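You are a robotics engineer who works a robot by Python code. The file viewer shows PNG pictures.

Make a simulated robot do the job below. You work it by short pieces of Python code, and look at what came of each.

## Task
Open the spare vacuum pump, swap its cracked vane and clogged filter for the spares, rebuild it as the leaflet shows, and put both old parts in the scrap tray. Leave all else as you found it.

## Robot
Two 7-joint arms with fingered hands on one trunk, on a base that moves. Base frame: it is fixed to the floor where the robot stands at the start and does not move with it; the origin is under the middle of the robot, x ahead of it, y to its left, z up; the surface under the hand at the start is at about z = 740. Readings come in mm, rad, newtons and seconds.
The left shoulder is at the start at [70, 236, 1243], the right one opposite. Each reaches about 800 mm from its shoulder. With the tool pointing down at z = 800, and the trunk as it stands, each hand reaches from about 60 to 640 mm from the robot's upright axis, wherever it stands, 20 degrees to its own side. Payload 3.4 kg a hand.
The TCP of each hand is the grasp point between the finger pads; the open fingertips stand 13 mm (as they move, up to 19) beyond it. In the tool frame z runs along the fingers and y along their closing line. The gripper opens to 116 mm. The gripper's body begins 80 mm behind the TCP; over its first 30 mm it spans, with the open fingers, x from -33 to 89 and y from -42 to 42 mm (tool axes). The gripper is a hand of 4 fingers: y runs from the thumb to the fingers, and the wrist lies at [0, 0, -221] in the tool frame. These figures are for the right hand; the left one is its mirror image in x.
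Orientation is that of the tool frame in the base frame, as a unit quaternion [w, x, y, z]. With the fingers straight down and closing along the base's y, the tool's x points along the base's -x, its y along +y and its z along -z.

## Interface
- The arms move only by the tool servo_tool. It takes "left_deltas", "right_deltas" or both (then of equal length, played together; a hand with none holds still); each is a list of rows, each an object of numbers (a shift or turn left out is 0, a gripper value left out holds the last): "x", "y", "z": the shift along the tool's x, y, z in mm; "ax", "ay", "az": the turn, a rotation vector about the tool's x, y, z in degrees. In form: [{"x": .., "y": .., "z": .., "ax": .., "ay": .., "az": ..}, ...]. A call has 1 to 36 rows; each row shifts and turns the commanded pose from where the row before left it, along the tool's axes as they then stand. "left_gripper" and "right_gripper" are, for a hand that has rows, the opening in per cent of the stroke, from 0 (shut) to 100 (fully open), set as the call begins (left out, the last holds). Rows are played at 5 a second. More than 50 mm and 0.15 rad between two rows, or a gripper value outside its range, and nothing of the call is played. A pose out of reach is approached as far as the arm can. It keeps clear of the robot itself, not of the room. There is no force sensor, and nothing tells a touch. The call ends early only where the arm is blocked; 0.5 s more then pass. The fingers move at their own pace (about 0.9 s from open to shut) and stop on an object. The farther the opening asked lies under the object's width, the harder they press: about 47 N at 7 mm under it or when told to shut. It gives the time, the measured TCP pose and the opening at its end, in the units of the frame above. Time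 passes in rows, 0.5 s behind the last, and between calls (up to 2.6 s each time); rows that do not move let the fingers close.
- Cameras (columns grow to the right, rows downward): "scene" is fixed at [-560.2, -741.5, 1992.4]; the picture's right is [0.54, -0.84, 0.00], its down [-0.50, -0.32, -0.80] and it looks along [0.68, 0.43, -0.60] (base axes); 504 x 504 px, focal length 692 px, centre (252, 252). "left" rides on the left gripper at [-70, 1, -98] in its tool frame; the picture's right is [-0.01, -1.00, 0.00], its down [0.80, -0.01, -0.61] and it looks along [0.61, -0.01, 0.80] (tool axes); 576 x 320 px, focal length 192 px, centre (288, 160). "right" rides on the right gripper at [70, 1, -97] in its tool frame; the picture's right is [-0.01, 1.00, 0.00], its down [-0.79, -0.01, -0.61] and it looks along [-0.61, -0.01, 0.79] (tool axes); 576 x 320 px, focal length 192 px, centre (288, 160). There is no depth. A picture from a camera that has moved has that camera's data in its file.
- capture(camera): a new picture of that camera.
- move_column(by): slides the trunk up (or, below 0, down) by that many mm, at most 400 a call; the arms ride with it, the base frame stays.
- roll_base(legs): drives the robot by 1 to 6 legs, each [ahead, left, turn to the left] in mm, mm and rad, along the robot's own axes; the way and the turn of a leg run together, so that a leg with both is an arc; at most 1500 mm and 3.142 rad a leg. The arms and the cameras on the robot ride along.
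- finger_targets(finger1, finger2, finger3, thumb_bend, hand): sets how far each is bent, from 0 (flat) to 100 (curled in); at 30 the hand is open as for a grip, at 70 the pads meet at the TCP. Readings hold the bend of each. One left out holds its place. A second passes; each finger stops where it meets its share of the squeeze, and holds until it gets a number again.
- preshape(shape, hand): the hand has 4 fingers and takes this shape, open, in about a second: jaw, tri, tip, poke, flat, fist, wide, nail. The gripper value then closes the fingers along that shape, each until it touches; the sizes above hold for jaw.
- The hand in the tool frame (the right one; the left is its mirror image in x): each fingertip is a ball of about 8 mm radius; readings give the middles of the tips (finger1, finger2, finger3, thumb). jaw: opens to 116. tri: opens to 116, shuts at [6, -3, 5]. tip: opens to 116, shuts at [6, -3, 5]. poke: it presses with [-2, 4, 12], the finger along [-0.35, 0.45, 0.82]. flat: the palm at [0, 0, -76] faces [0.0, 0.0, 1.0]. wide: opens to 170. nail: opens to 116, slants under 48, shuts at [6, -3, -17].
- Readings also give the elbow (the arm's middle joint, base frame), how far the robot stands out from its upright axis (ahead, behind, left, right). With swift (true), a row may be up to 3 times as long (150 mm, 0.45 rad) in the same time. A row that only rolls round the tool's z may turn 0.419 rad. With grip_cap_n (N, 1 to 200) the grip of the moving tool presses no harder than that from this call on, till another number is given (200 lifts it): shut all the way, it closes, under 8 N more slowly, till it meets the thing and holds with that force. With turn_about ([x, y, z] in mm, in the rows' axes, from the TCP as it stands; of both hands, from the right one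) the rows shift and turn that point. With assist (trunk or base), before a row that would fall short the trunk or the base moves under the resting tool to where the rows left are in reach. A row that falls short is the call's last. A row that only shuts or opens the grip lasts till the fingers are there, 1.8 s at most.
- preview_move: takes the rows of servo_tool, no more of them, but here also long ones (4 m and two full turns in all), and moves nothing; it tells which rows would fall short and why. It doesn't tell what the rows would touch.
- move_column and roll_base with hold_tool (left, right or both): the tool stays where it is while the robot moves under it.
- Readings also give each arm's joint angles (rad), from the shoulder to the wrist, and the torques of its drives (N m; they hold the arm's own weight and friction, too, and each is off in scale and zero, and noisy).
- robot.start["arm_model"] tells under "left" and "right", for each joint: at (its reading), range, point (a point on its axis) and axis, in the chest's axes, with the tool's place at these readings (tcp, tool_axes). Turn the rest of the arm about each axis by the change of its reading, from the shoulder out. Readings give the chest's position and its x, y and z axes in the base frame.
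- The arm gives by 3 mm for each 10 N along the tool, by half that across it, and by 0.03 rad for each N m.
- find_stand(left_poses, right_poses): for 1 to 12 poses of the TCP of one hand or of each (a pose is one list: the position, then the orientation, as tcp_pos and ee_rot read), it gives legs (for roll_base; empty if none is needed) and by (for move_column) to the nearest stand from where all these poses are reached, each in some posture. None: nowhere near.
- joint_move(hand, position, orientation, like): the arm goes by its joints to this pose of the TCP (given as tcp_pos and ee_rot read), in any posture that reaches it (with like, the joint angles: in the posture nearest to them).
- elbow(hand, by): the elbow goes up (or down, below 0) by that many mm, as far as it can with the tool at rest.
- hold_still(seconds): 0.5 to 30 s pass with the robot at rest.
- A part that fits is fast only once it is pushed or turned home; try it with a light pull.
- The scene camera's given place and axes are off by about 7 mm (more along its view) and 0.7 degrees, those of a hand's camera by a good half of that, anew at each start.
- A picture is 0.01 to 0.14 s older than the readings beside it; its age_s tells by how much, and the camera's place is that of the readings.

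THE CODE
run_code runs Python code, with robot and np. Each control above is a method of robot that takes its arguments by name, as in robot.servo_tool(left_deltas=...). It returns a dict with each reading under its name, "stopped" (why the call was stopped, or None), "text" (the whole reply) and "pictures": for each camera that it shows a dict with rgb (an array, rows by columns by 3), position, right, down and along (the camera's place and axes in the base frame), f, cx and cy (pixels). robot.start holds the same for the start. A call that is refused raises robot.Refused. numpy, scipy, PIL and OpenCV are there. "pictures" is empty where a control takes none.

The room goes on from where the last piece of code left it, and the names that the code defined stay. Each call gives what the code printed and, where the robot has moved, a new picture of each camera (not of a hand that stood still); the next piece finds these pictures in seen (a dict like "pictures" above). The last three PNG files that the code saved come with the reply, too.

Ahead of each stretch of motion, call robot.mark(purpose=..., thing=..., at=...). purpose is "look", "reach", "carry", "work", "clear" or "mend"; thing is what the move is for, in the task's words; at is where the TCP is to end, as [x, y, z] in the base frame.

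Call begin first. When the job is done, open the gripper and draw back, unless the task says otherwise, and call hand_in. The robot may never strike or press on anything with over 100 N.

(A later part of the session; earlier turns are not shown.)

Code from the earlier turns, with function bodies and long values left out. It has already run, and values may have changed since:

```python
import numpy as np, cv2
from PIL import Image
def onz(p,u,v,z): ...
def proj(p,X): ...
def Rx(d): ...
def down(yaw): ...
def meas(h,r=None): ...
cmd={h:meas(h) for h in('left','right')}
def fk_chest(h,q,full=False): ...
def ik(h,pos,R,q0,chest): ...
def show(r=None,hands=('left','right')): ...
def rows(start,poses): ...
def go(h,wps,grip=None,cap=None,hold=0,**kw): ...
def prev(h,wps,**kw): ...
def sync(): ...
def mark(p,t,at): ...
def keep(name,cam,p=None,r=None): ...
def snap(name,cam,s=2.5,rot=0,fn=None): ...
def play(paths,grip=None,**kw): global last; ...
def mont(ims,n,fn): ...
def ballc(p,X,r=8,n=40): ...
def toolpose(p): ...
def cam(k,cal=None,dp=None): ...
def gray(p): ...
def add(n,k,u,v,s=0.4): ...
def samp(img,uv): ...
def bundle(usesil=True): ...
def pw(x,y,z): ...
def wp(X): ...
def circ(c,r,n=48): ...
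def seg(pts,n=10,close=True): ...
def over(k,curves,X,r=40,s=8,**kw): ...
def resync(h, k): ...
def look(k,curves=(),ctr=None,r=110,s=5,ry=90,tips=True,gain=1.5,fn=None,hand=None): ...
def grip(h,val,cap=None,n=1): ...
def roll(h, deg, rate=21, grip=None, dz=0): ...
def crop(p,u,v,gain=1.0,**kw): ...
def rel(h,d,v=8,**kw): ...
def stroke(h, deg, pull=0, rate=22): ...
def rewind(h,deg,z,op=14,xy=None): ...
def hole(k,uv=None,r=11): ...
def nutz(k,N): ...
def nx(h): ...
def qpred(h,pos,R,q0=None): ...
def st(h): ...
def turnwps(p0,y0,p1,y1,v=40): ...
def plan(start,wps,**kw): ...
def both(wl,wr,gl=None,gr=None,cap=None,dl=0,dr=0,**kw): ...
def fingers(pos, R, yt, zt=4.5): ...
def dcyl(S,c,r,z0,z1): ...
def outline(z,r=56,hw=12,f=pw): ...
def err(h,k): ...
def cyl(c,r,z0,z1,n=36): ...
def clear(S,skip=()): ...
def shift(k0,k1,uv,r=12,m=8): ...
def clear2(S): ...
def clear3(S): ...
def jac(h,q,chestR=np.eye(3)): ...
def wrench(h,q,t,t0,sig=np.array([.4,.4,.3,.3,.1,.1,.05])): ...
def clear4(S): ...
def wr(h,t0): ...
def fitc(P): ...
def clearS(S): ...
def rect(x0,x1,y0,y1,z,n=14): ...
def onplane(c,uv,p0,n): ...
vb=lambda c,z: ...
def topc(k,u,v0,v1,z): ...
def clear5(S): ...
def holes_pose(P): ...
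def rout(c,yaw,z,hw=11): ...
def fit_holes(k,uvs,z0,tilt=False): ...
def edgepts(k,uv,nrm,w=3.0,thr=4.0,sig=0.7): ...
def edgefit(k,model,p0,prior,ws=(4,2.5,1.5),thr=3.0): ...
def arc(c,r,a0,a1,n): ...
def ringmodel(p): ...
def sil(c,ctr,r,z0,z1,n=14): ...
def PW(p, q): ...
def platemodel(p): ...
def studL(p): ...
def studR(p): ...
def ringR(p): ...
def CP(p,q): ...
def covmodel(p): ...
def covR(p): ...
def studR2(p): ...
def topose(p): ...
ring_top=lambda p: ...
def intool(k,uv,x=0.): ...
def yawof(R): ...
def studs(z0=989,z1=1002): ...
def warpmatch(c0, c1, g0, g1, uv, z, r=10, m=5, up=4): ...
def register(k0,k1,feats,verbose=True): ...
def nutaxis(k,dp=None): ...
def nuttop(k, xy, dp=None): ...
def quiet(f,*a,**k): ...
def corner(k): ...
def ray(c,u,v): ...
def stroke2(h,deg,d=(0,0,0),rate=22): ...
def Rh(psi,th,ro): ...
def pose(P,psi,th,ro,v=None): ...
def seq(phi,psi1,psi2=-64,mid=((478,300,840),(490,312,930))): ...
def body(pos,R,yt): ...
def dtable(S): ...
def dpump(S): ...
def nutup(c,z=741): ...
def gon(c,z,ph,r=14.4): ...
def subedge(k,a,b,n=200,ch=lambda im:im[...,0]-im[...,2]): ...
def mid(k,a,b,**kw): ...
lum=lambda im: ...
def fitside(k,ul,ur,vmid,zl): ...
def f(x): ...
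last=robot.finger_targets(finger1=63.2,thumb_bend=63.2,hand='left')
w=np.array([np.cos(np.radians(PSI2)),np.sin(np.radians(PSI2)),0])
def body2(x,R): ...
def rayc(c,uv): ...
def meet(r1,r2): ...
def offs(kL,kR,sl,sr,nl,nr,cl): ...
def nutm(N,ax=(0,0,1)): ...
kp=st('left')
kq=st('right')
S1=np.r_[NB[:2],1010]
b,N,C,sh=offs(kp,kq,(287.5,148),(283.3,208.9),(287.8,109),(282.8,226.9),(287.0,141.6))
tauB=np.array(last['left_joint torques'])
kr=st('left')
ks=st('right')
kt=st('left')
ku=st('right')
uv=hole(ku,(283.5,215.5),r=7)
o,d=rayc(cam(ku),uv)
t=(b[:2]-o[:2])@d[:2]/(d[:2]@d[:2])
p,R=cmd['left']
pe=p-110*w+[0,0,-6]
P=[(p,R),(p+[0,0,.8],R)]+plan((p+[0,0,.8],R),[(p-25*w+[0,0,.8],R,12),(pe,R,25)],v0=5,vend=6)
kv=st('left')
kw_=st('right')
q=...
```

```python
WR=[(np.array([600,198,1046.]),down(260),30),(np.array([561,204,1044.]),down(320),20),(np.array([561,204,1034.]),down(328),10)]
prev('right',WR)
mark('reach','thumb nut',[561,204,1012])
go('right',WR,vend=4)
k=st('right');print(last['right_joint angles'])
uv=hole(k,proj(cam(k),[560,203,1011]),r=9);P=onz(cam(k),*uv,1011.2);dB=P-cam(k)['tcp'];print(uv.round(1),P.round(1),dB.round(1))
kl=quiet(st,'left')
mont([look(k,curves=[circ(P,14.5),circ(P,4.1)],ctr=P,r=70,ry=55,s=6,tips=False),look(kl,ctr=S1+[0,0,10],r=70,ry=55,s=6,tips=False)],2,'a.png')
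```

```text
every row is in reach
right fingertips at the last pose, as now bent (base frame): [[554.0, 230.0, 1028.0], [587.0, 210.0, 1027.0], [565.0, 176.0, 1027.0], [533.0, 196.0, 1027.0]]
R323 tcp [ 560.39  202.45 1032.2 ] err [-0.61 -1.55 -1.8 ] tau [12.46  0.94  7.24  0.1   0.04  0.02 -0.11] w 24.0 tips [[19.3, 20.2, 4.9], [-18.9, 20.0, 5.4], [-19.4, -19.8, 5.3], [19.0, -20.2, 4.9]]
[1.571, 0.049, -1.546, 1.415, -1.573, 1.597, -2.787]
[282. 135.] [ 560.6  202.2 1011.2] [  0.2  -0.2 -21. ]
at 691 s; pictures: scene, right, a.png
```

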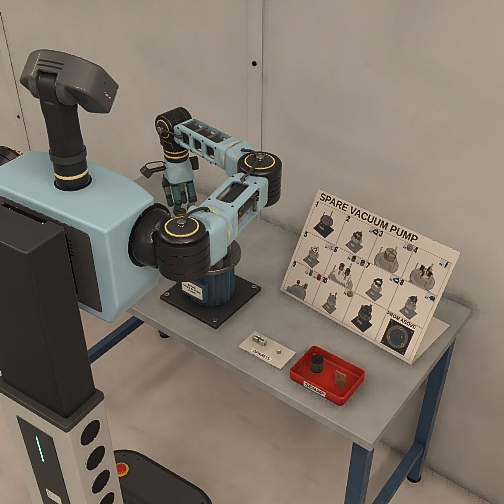

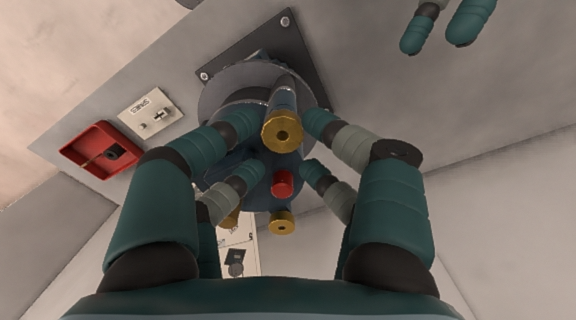

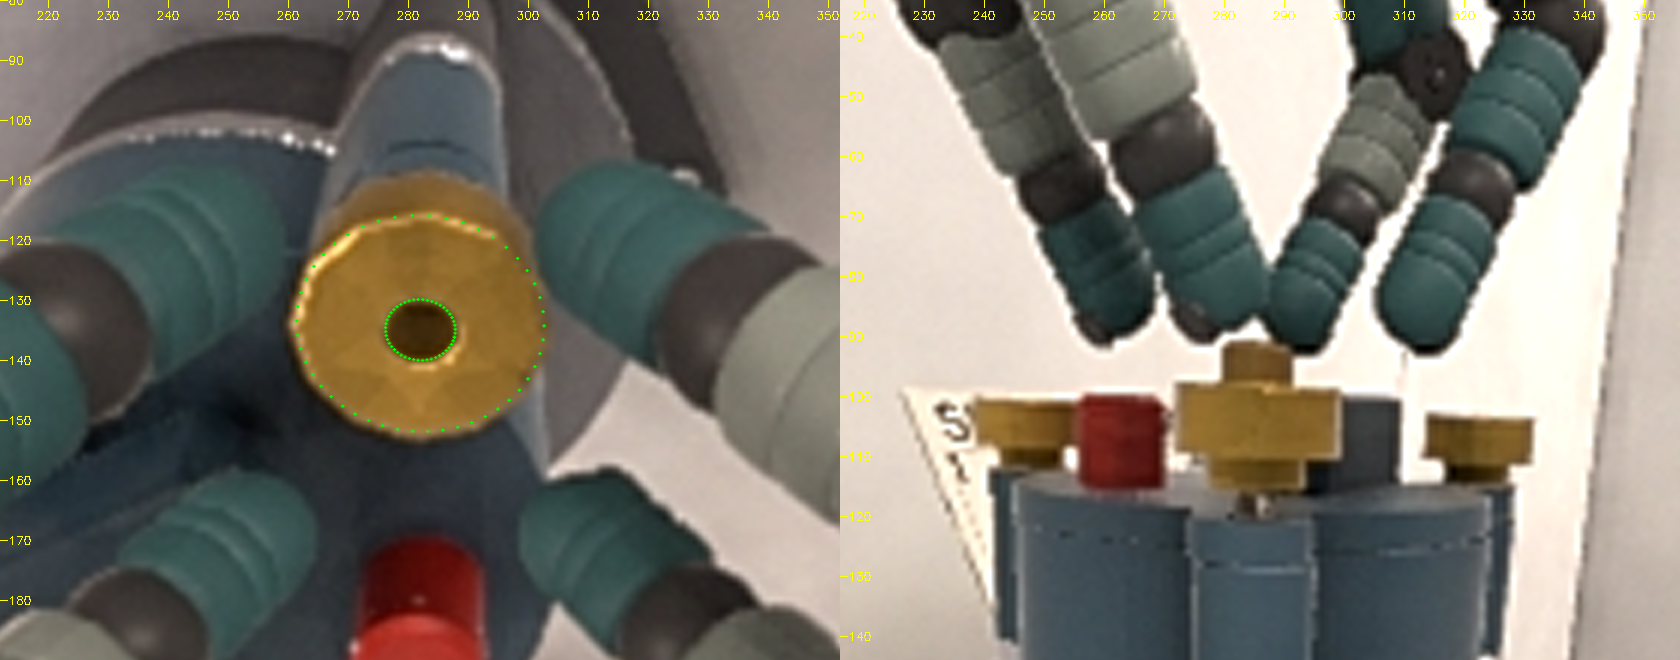

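```python
xyB2=np.array([561.2,203.8])
go('right',[(np.r_[xyB2,1012.4],down(328),8)],grip=14,vend=3)
k=st('right');print(intool(k,hole(k)).round(1))
mark('work','thumb nut',[*xyB2,1007])
grip('right',0,cap=8)
stroke2('right',-324,d=[0,0,-1.2]);print(last['right_joint angles'][-1],last['right_joint torques'][-1],last['right_grip_width'])
rewind('right',324,1011.5,xy=xyB2)
k2=st('right');print(intool(k2,hole(k2)).round(1))
kl2=quiet(st,'left')
mont([look(kl,ctr=S1-[0,0,10],r=35,ry=28,s=12,tips=False),look(kl2,ctr=S1-[0,0,10],r=35,ry=28,s=12,tips=False)],2,'a.png')
```

```text
R325 tcp [ 559.73  202.62 1011.44] err [-1.47 -1.18 -0.96] tau [11.92  0.21  7.16  0.18 -0.02 -0.02 -0.15] w 15.5 tips [[18.5, 15.9, 5.6], [-19.4, 15.7, 5.0], [-18.9, -16.3, 5.4], [19.0, -16.3, 4.6]]
[ 0.   0.7 -0.7]
2.861 -0.11 0.1
R326 tcp [ 559.37  202.39 1010.23] err [-1.83 -1.41 -1.27] tau [11.85 -0.17  7.04 -0.3   0.04  0.02 -0.18] w 17.3 tips [[19.4, 15.8, 4.9], [-19.2, 16.1, 3.9], [-19.5, -16.7, 4.0], [17.6, -15.9, 3.7]]
[ 0.   0.5 -1.1]
at 702 s; pictures: scene, right, a.png
```

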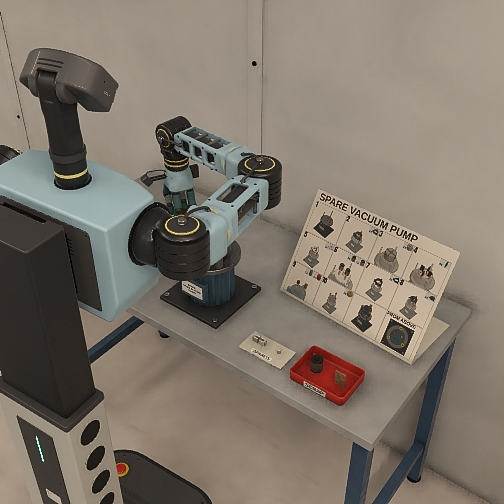

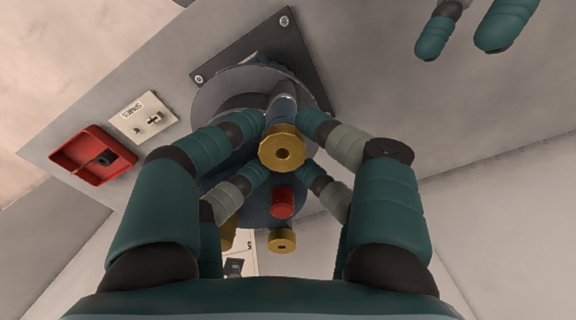

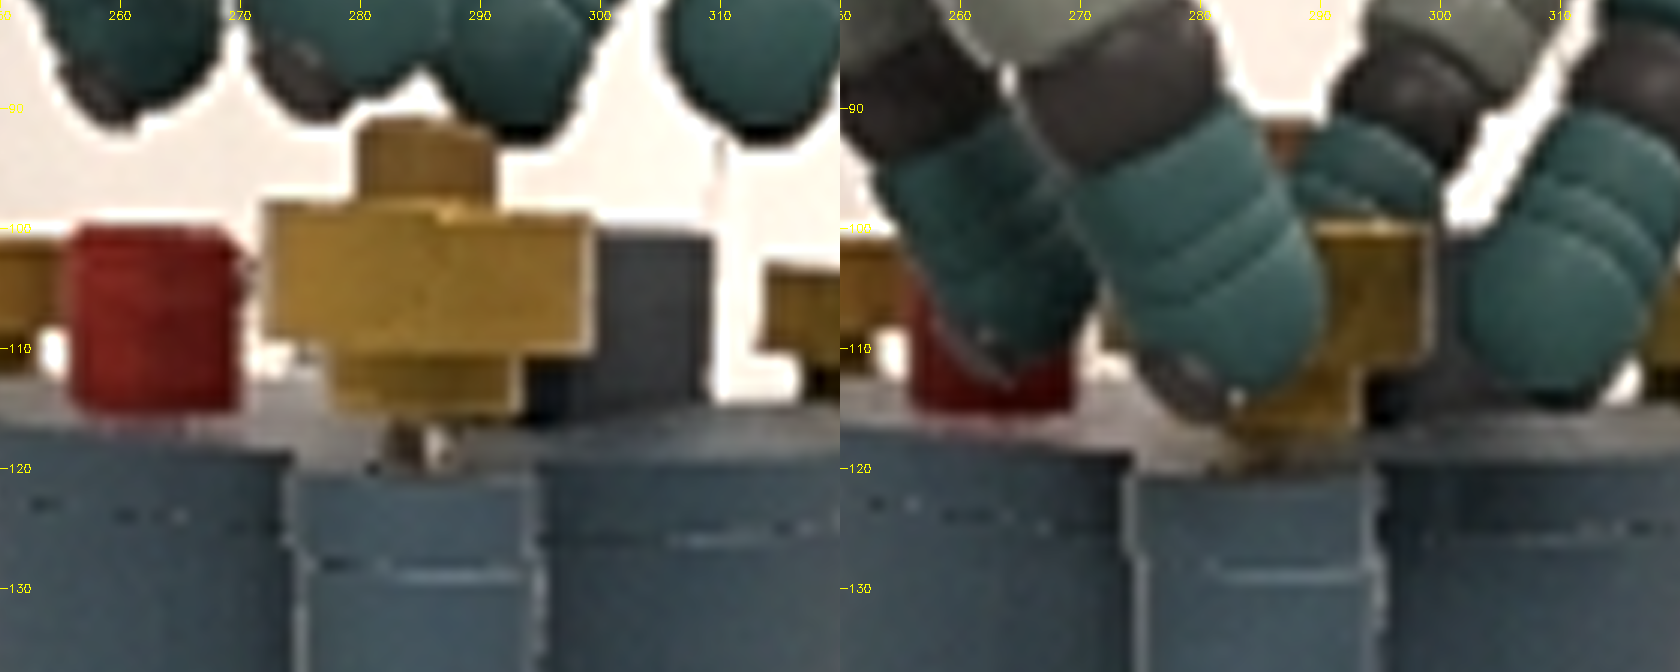

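```python
xyB2=np.array([561.3,204.0]);ks=[]
for j in (2,3,4):
    grip('right',0,cap=8)
    stroke2('right',-327,d=[*(xyB2-cmd['right'][0][:2]),-0.4])
    print(j,'twist',last['right_joint torques'][-1],'w',last['right_grip_width'])
    rewind('right',327,1011.6-0.92*(j-1),xy=xyB2)
    k=quiet(st,'right');ks.append(quiet(st,'left'));print(k,intool(k,hole(k)).round(1))
mont([look(k_,ctr=S1-[0,0,10],r=26,ry=22,s=12,tips=False) for k_ in ks],3,'a.png')
```

```text
2 twist -0.08 w 4.4
R328 [ 0.   0.5 -0.9]
3 twist -0.12 w 5.0
R330 [ 0.   0.2 -0.1]
4 twist -0.15 w 1.5
R332 [ 0.   0.1 -0.1]
at 737 s; pictures: scene, right, a.png
```

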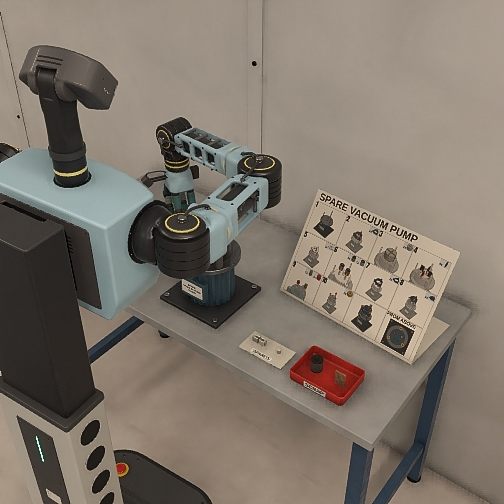

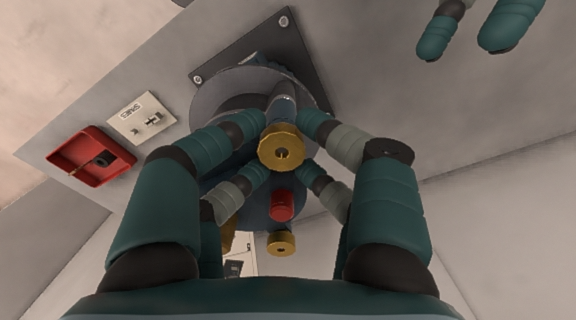

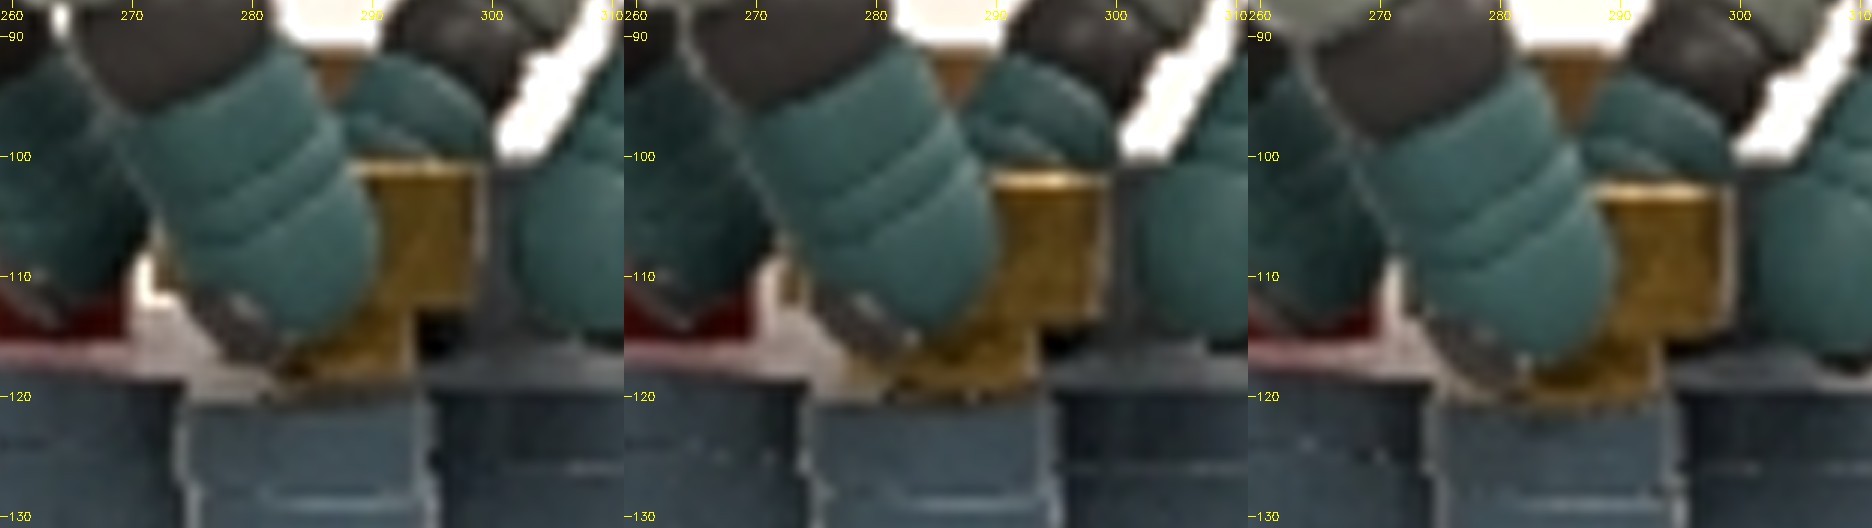

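```python
grip('right',0,cap=10)
stroke2('right',-235,d=[0,0,-0.3],rate=20);tot=235
tw=last['right_joint torques'][-1];print(tot,tw)
while tw<0.36 and tot<315:
    stp=min(25 if tw<0.03 else 14,326-tot)
    stroke('right',-stp,rate=9 if tw<0.03 else 7);tot+=stp
    tw=last['right_joint torques'][-1];print(tot,tw,last['right_fingertips'])
k=st('right');kl=quiet(st,'left')
mont([look(k,ctr=cam(k)['tcp'],r=50,ry=45,s=8,tips=False),look(kl,ctr=S1-[0,0,10],r=35,ry=30,s=12,tips=False)],2,'a.png')
```

```text
235 -0.13
260 0.11 [[19.4, 3.6, 3.0], [-18.6, 6.6, 3.5], [-18.8, -4.0, 3.0], [18.8, -6.6, 4.1]]
274 0.19 [[18.4, 3.6, 2.8], [-18.6, 6.6, 3.5], [-19.1, -3.5, 3.2], [18.8, -6.6, 4.1]]
288 0.36 [[18.4, 3.6, 2.8], [-18.6, 6.6, 3.5], [-19.9, -3.2, 1.9], [18.8, -6.6, 4.1]]
R334 tcp [ 559.35  202.15 1004.07] err [-1.95 -1.85 -4.47] tau [15.55 -0.64 10.49  0.67  0.    0.05  0.36] w 1.7 tips [[18.4, 3.6, 2.8], [-18.6, 6.6, 3.5], [-19.9, -3.2, 1.9], [18.8, -6.6, 4.1]]
at 749 s; pictures: scene, right, a.png
```

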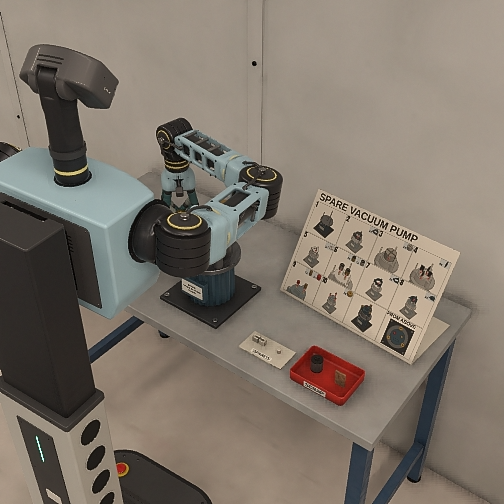

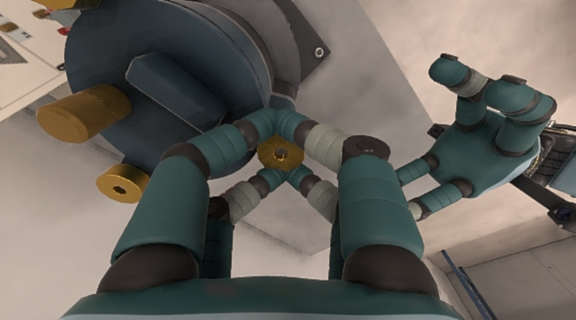

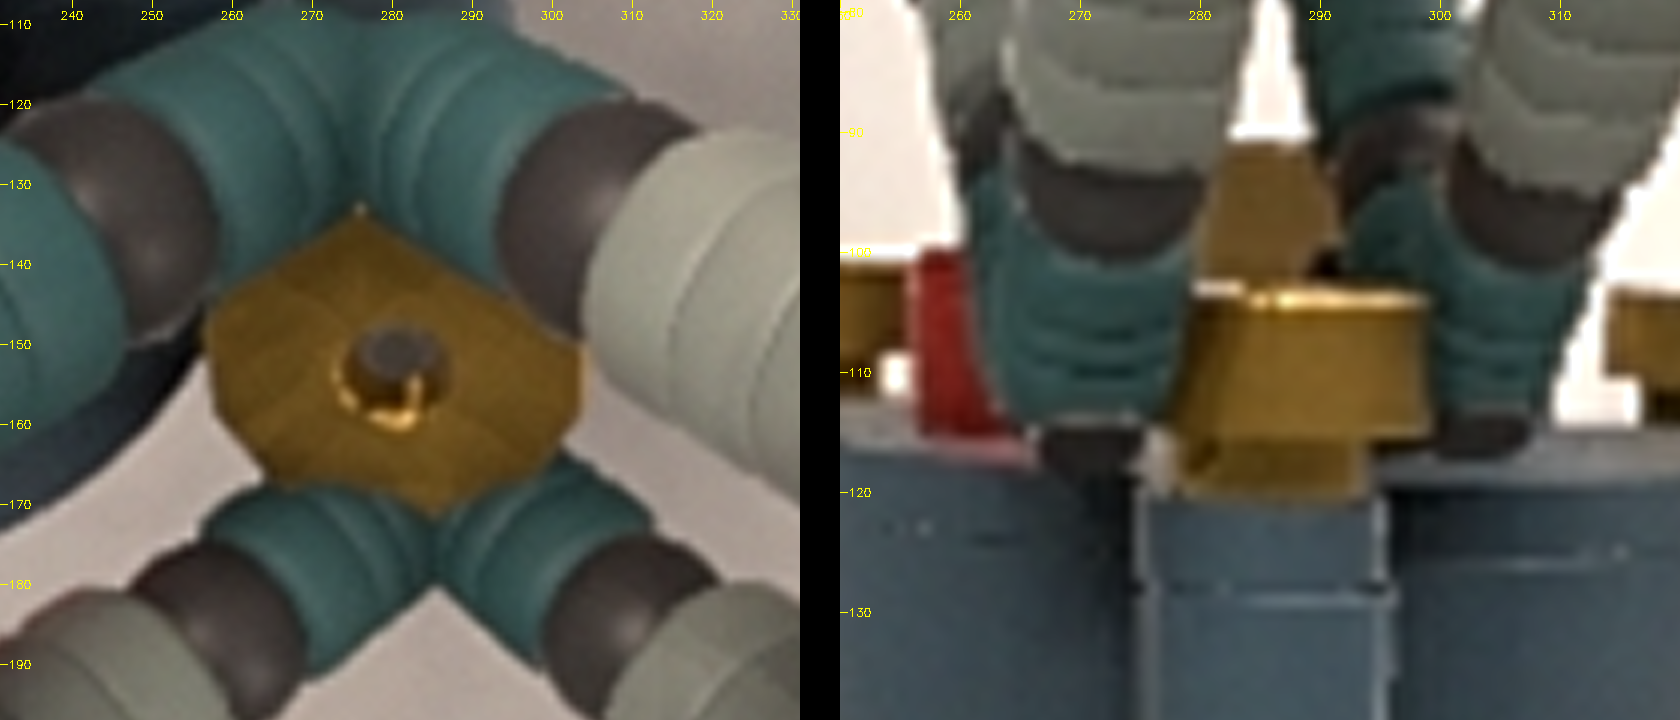

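```python
stroke('right',-8,rate=5);print('twist',last['right_joint torques'][-1])
p,R=cmd['right']
mark('clear','thumb nut',[p[0],p[1],1050])
P=[(p,R)]*3+plan((p,R),[(p+[0,0,14],R,8),(np.array([p[0]-2,p[1]-3,1050]),R,20)],vend=15,v0=6)
play({'right':P},{'right':20})
kA=st('right');kB=st('left')
WR=[(np.array([520,120,1105.]),R,30),(np.array([470,20,1120.]),down(45),30)]
pL,RL=cmd['left'];WL=[(pL-55*w,RL,15)]
prev('right',WR);prev('left',WL)
mont([look(kA,ctr=[575,170,1000],r=100,ry=80,s=4,tips=False),look(kB,ctr=S1-[0,0,45],r=66,ry=53,s=6,tips=False)],2,'a.png')
```

```text
twist 0.44
R336 tcp [ 557.58  199.37 1048.03] err [-1.72 -1.63 -1.97] tau [11.94  0.01  6.54  0.09 -0.09 -0.01 -0.17] w 23.8 tips [[19.6, 19.8, 5.4], [-19.2, 20.3, 5.5], [-18.6, -20.5, 5.5], [19.0, -20.2, 5.2]]
L337 tcp [510.3  295.42 977.86] err [-1.83  1.57  0.78] tau [ 5.69  5.23  5.71  2.05  0.32 -1.12  0.04] w 103.6 tips [[-19.3, 59.7, 4.5], [19.1, 60.5, 5.0], [18.9, -59.8, 5.8], [-18.0, -59.9, 4.3]]
every row is in reach
right fingertips at the last pose, as now bent (base frame): [[443.0, 19.0, 1113.0], [469.0, 46.0, 1113.0], [498.0, 18.0, 1113.0], [471.0, -9.0, 1113.0]]
every row is in reach
left fingertips at the last pose, as now bent (base frame): [[540.0, 374.0, 995.0], [545.0, 361.0, 960.0], [437.0, 309.0, 963.0], [432.0, 322.0, 998.0]]
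at 753 s; pictures: scene, right, a.png
```

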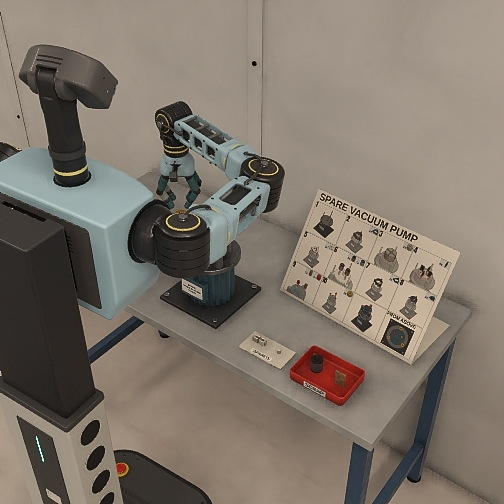

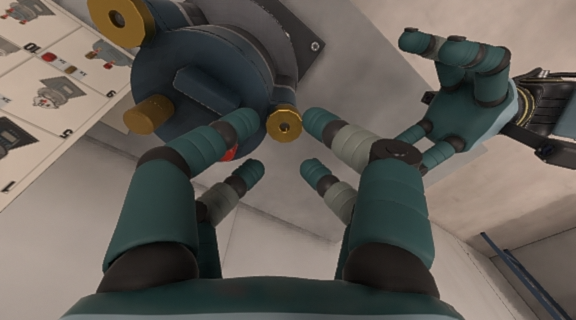

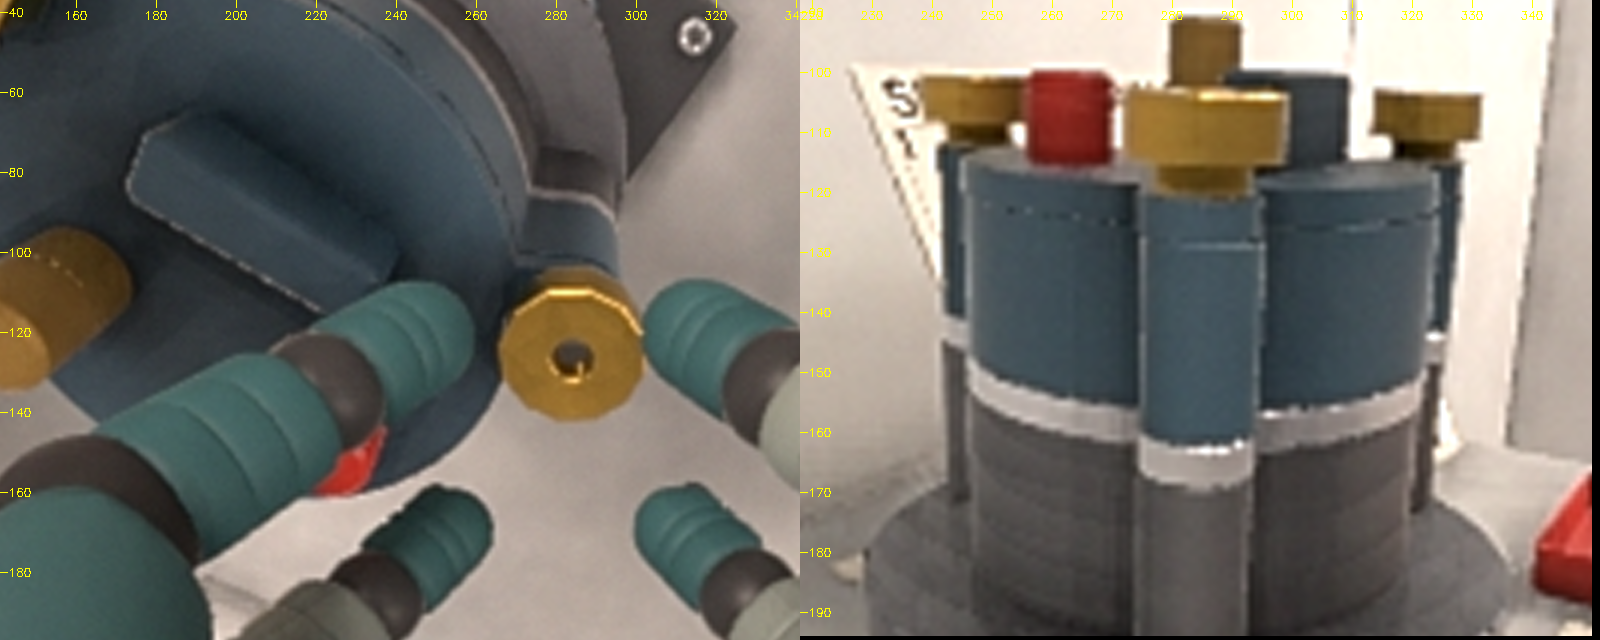

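```python
p,R=cmd['right']
WR=[(np.array([530,140,1095.]),R,30),(np.array([470,20,1110.]),R,35)]
mark('clear','vacuum pump',WR[-1][0])
both(WL,WR,gl=100,gr=100)
kA=st('right');kB=st('left')
sc=robot.capture(camera='scene')['pictures']['scene']['rgb']
s0=robot.start['pictures']['scene']['rgb']
Image.fromarray(np.hstack([cv2.resize(x[160:440,110:490],None,fx=2.5,fy=2.5,interpolation=cv2.INTER_CUBIC) for x in (s0,sc)])).save('s.png')
Image.fromarray(cam(kA)['rgb']).resize((1728,960),Image.BICUBIC).save('r.png')
```

```text
R338 tcp [ 470.03   18.92 1107.03] err [ 0.03 -1.08 -2.97] tau [ 9.97  0.42  6.29 -1.31  0.05  0.14 -0.11] w 115.0 tips [[18.9, 66.5, 5.7], [-19.1, 65.2, 5.1], [-19.0, -66.1, 5.3], [19.4, -66.3, 3.7]]
L339 tcp [485.09 345.64 978.42] err [-2.94  2.36  1.34] tau [ 4.82  6.01  5.52  1.74  0.42 -1.14  0.  ] w 115.7 tips [[-18.4, 66.0, 5.7], [19.0, 66.3, 5.0], [19.2, -66.0, 4.7], [-17.7, -65.6, 5.2]]
at 755 s; pictures: scene, right, left, s.png, r.png
```

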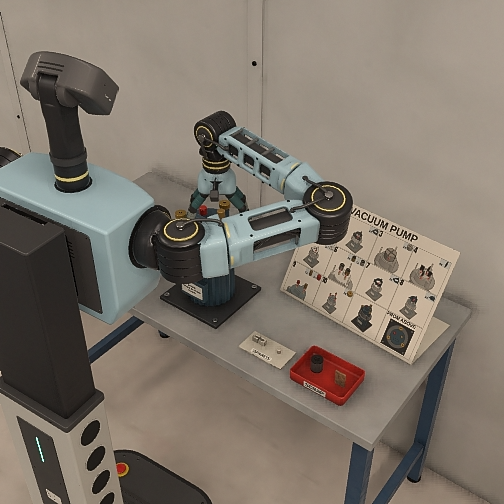

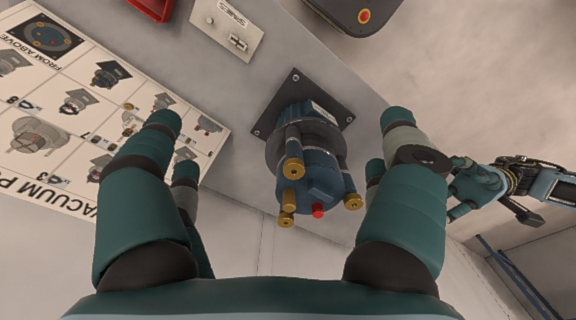

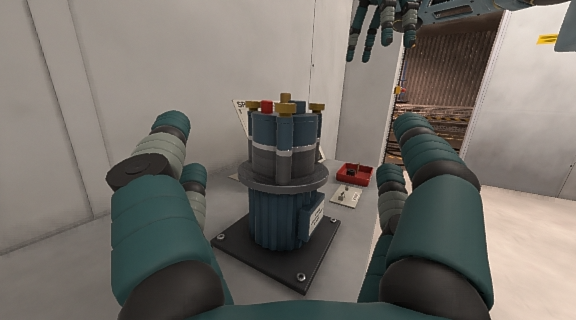

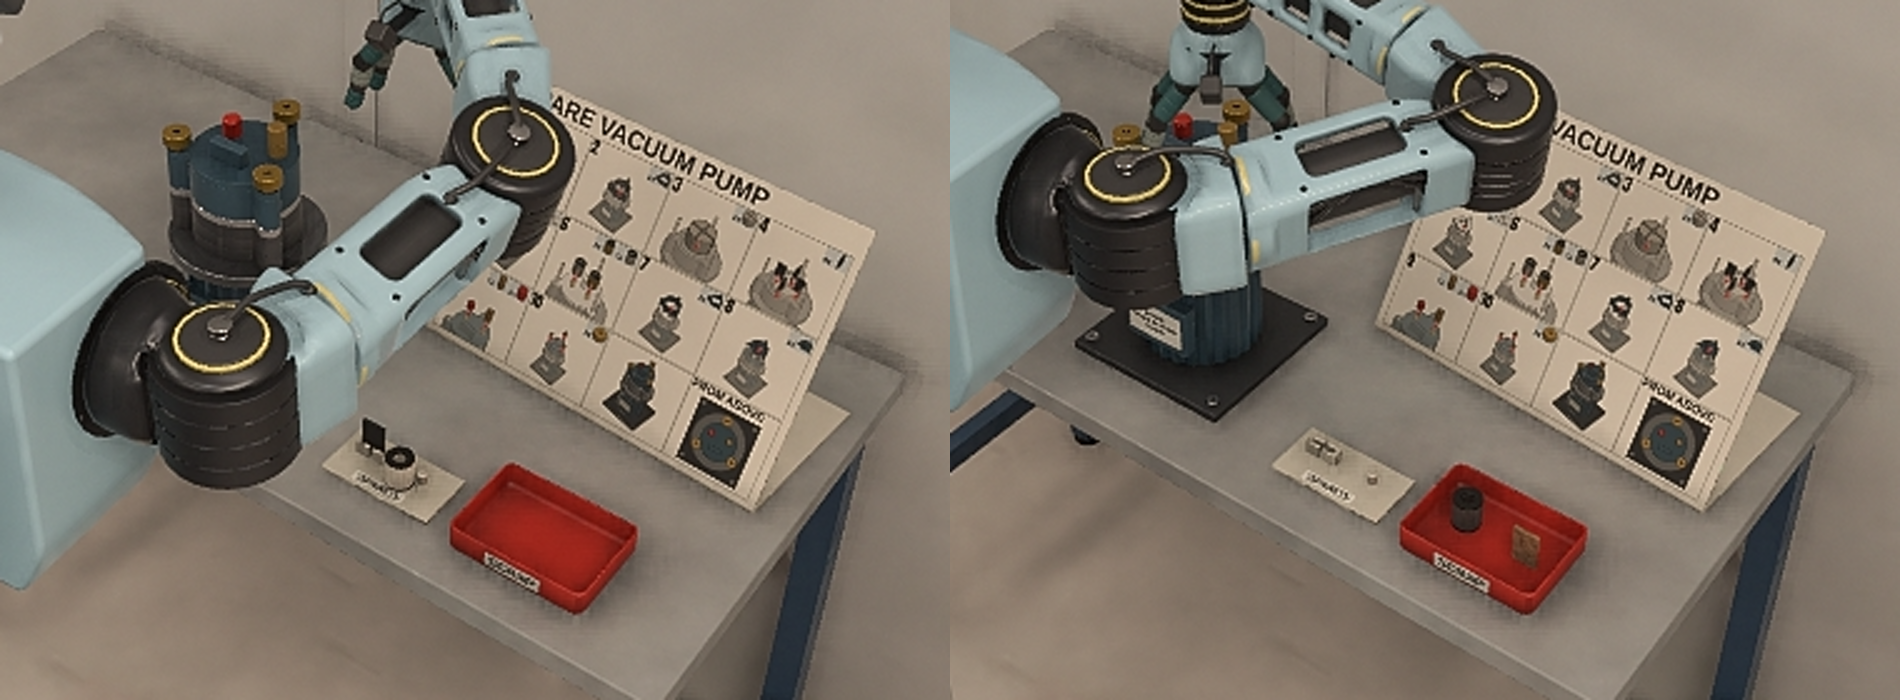

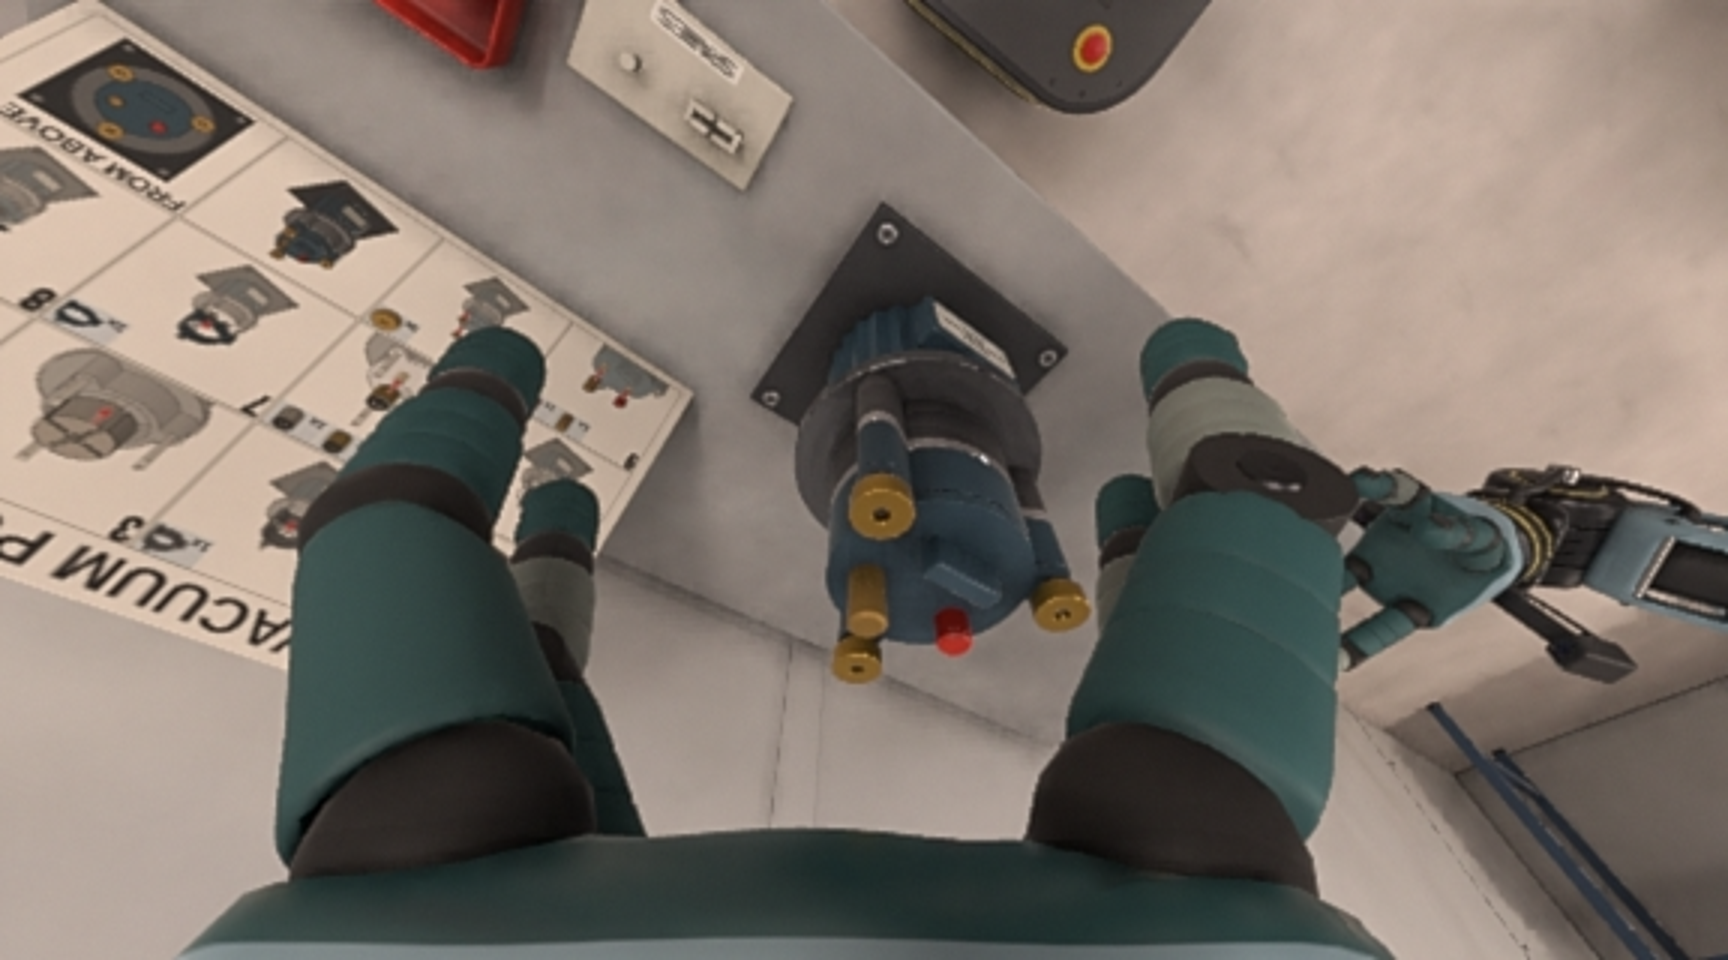

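Request:
hand_in()

```text
Handed in.
```

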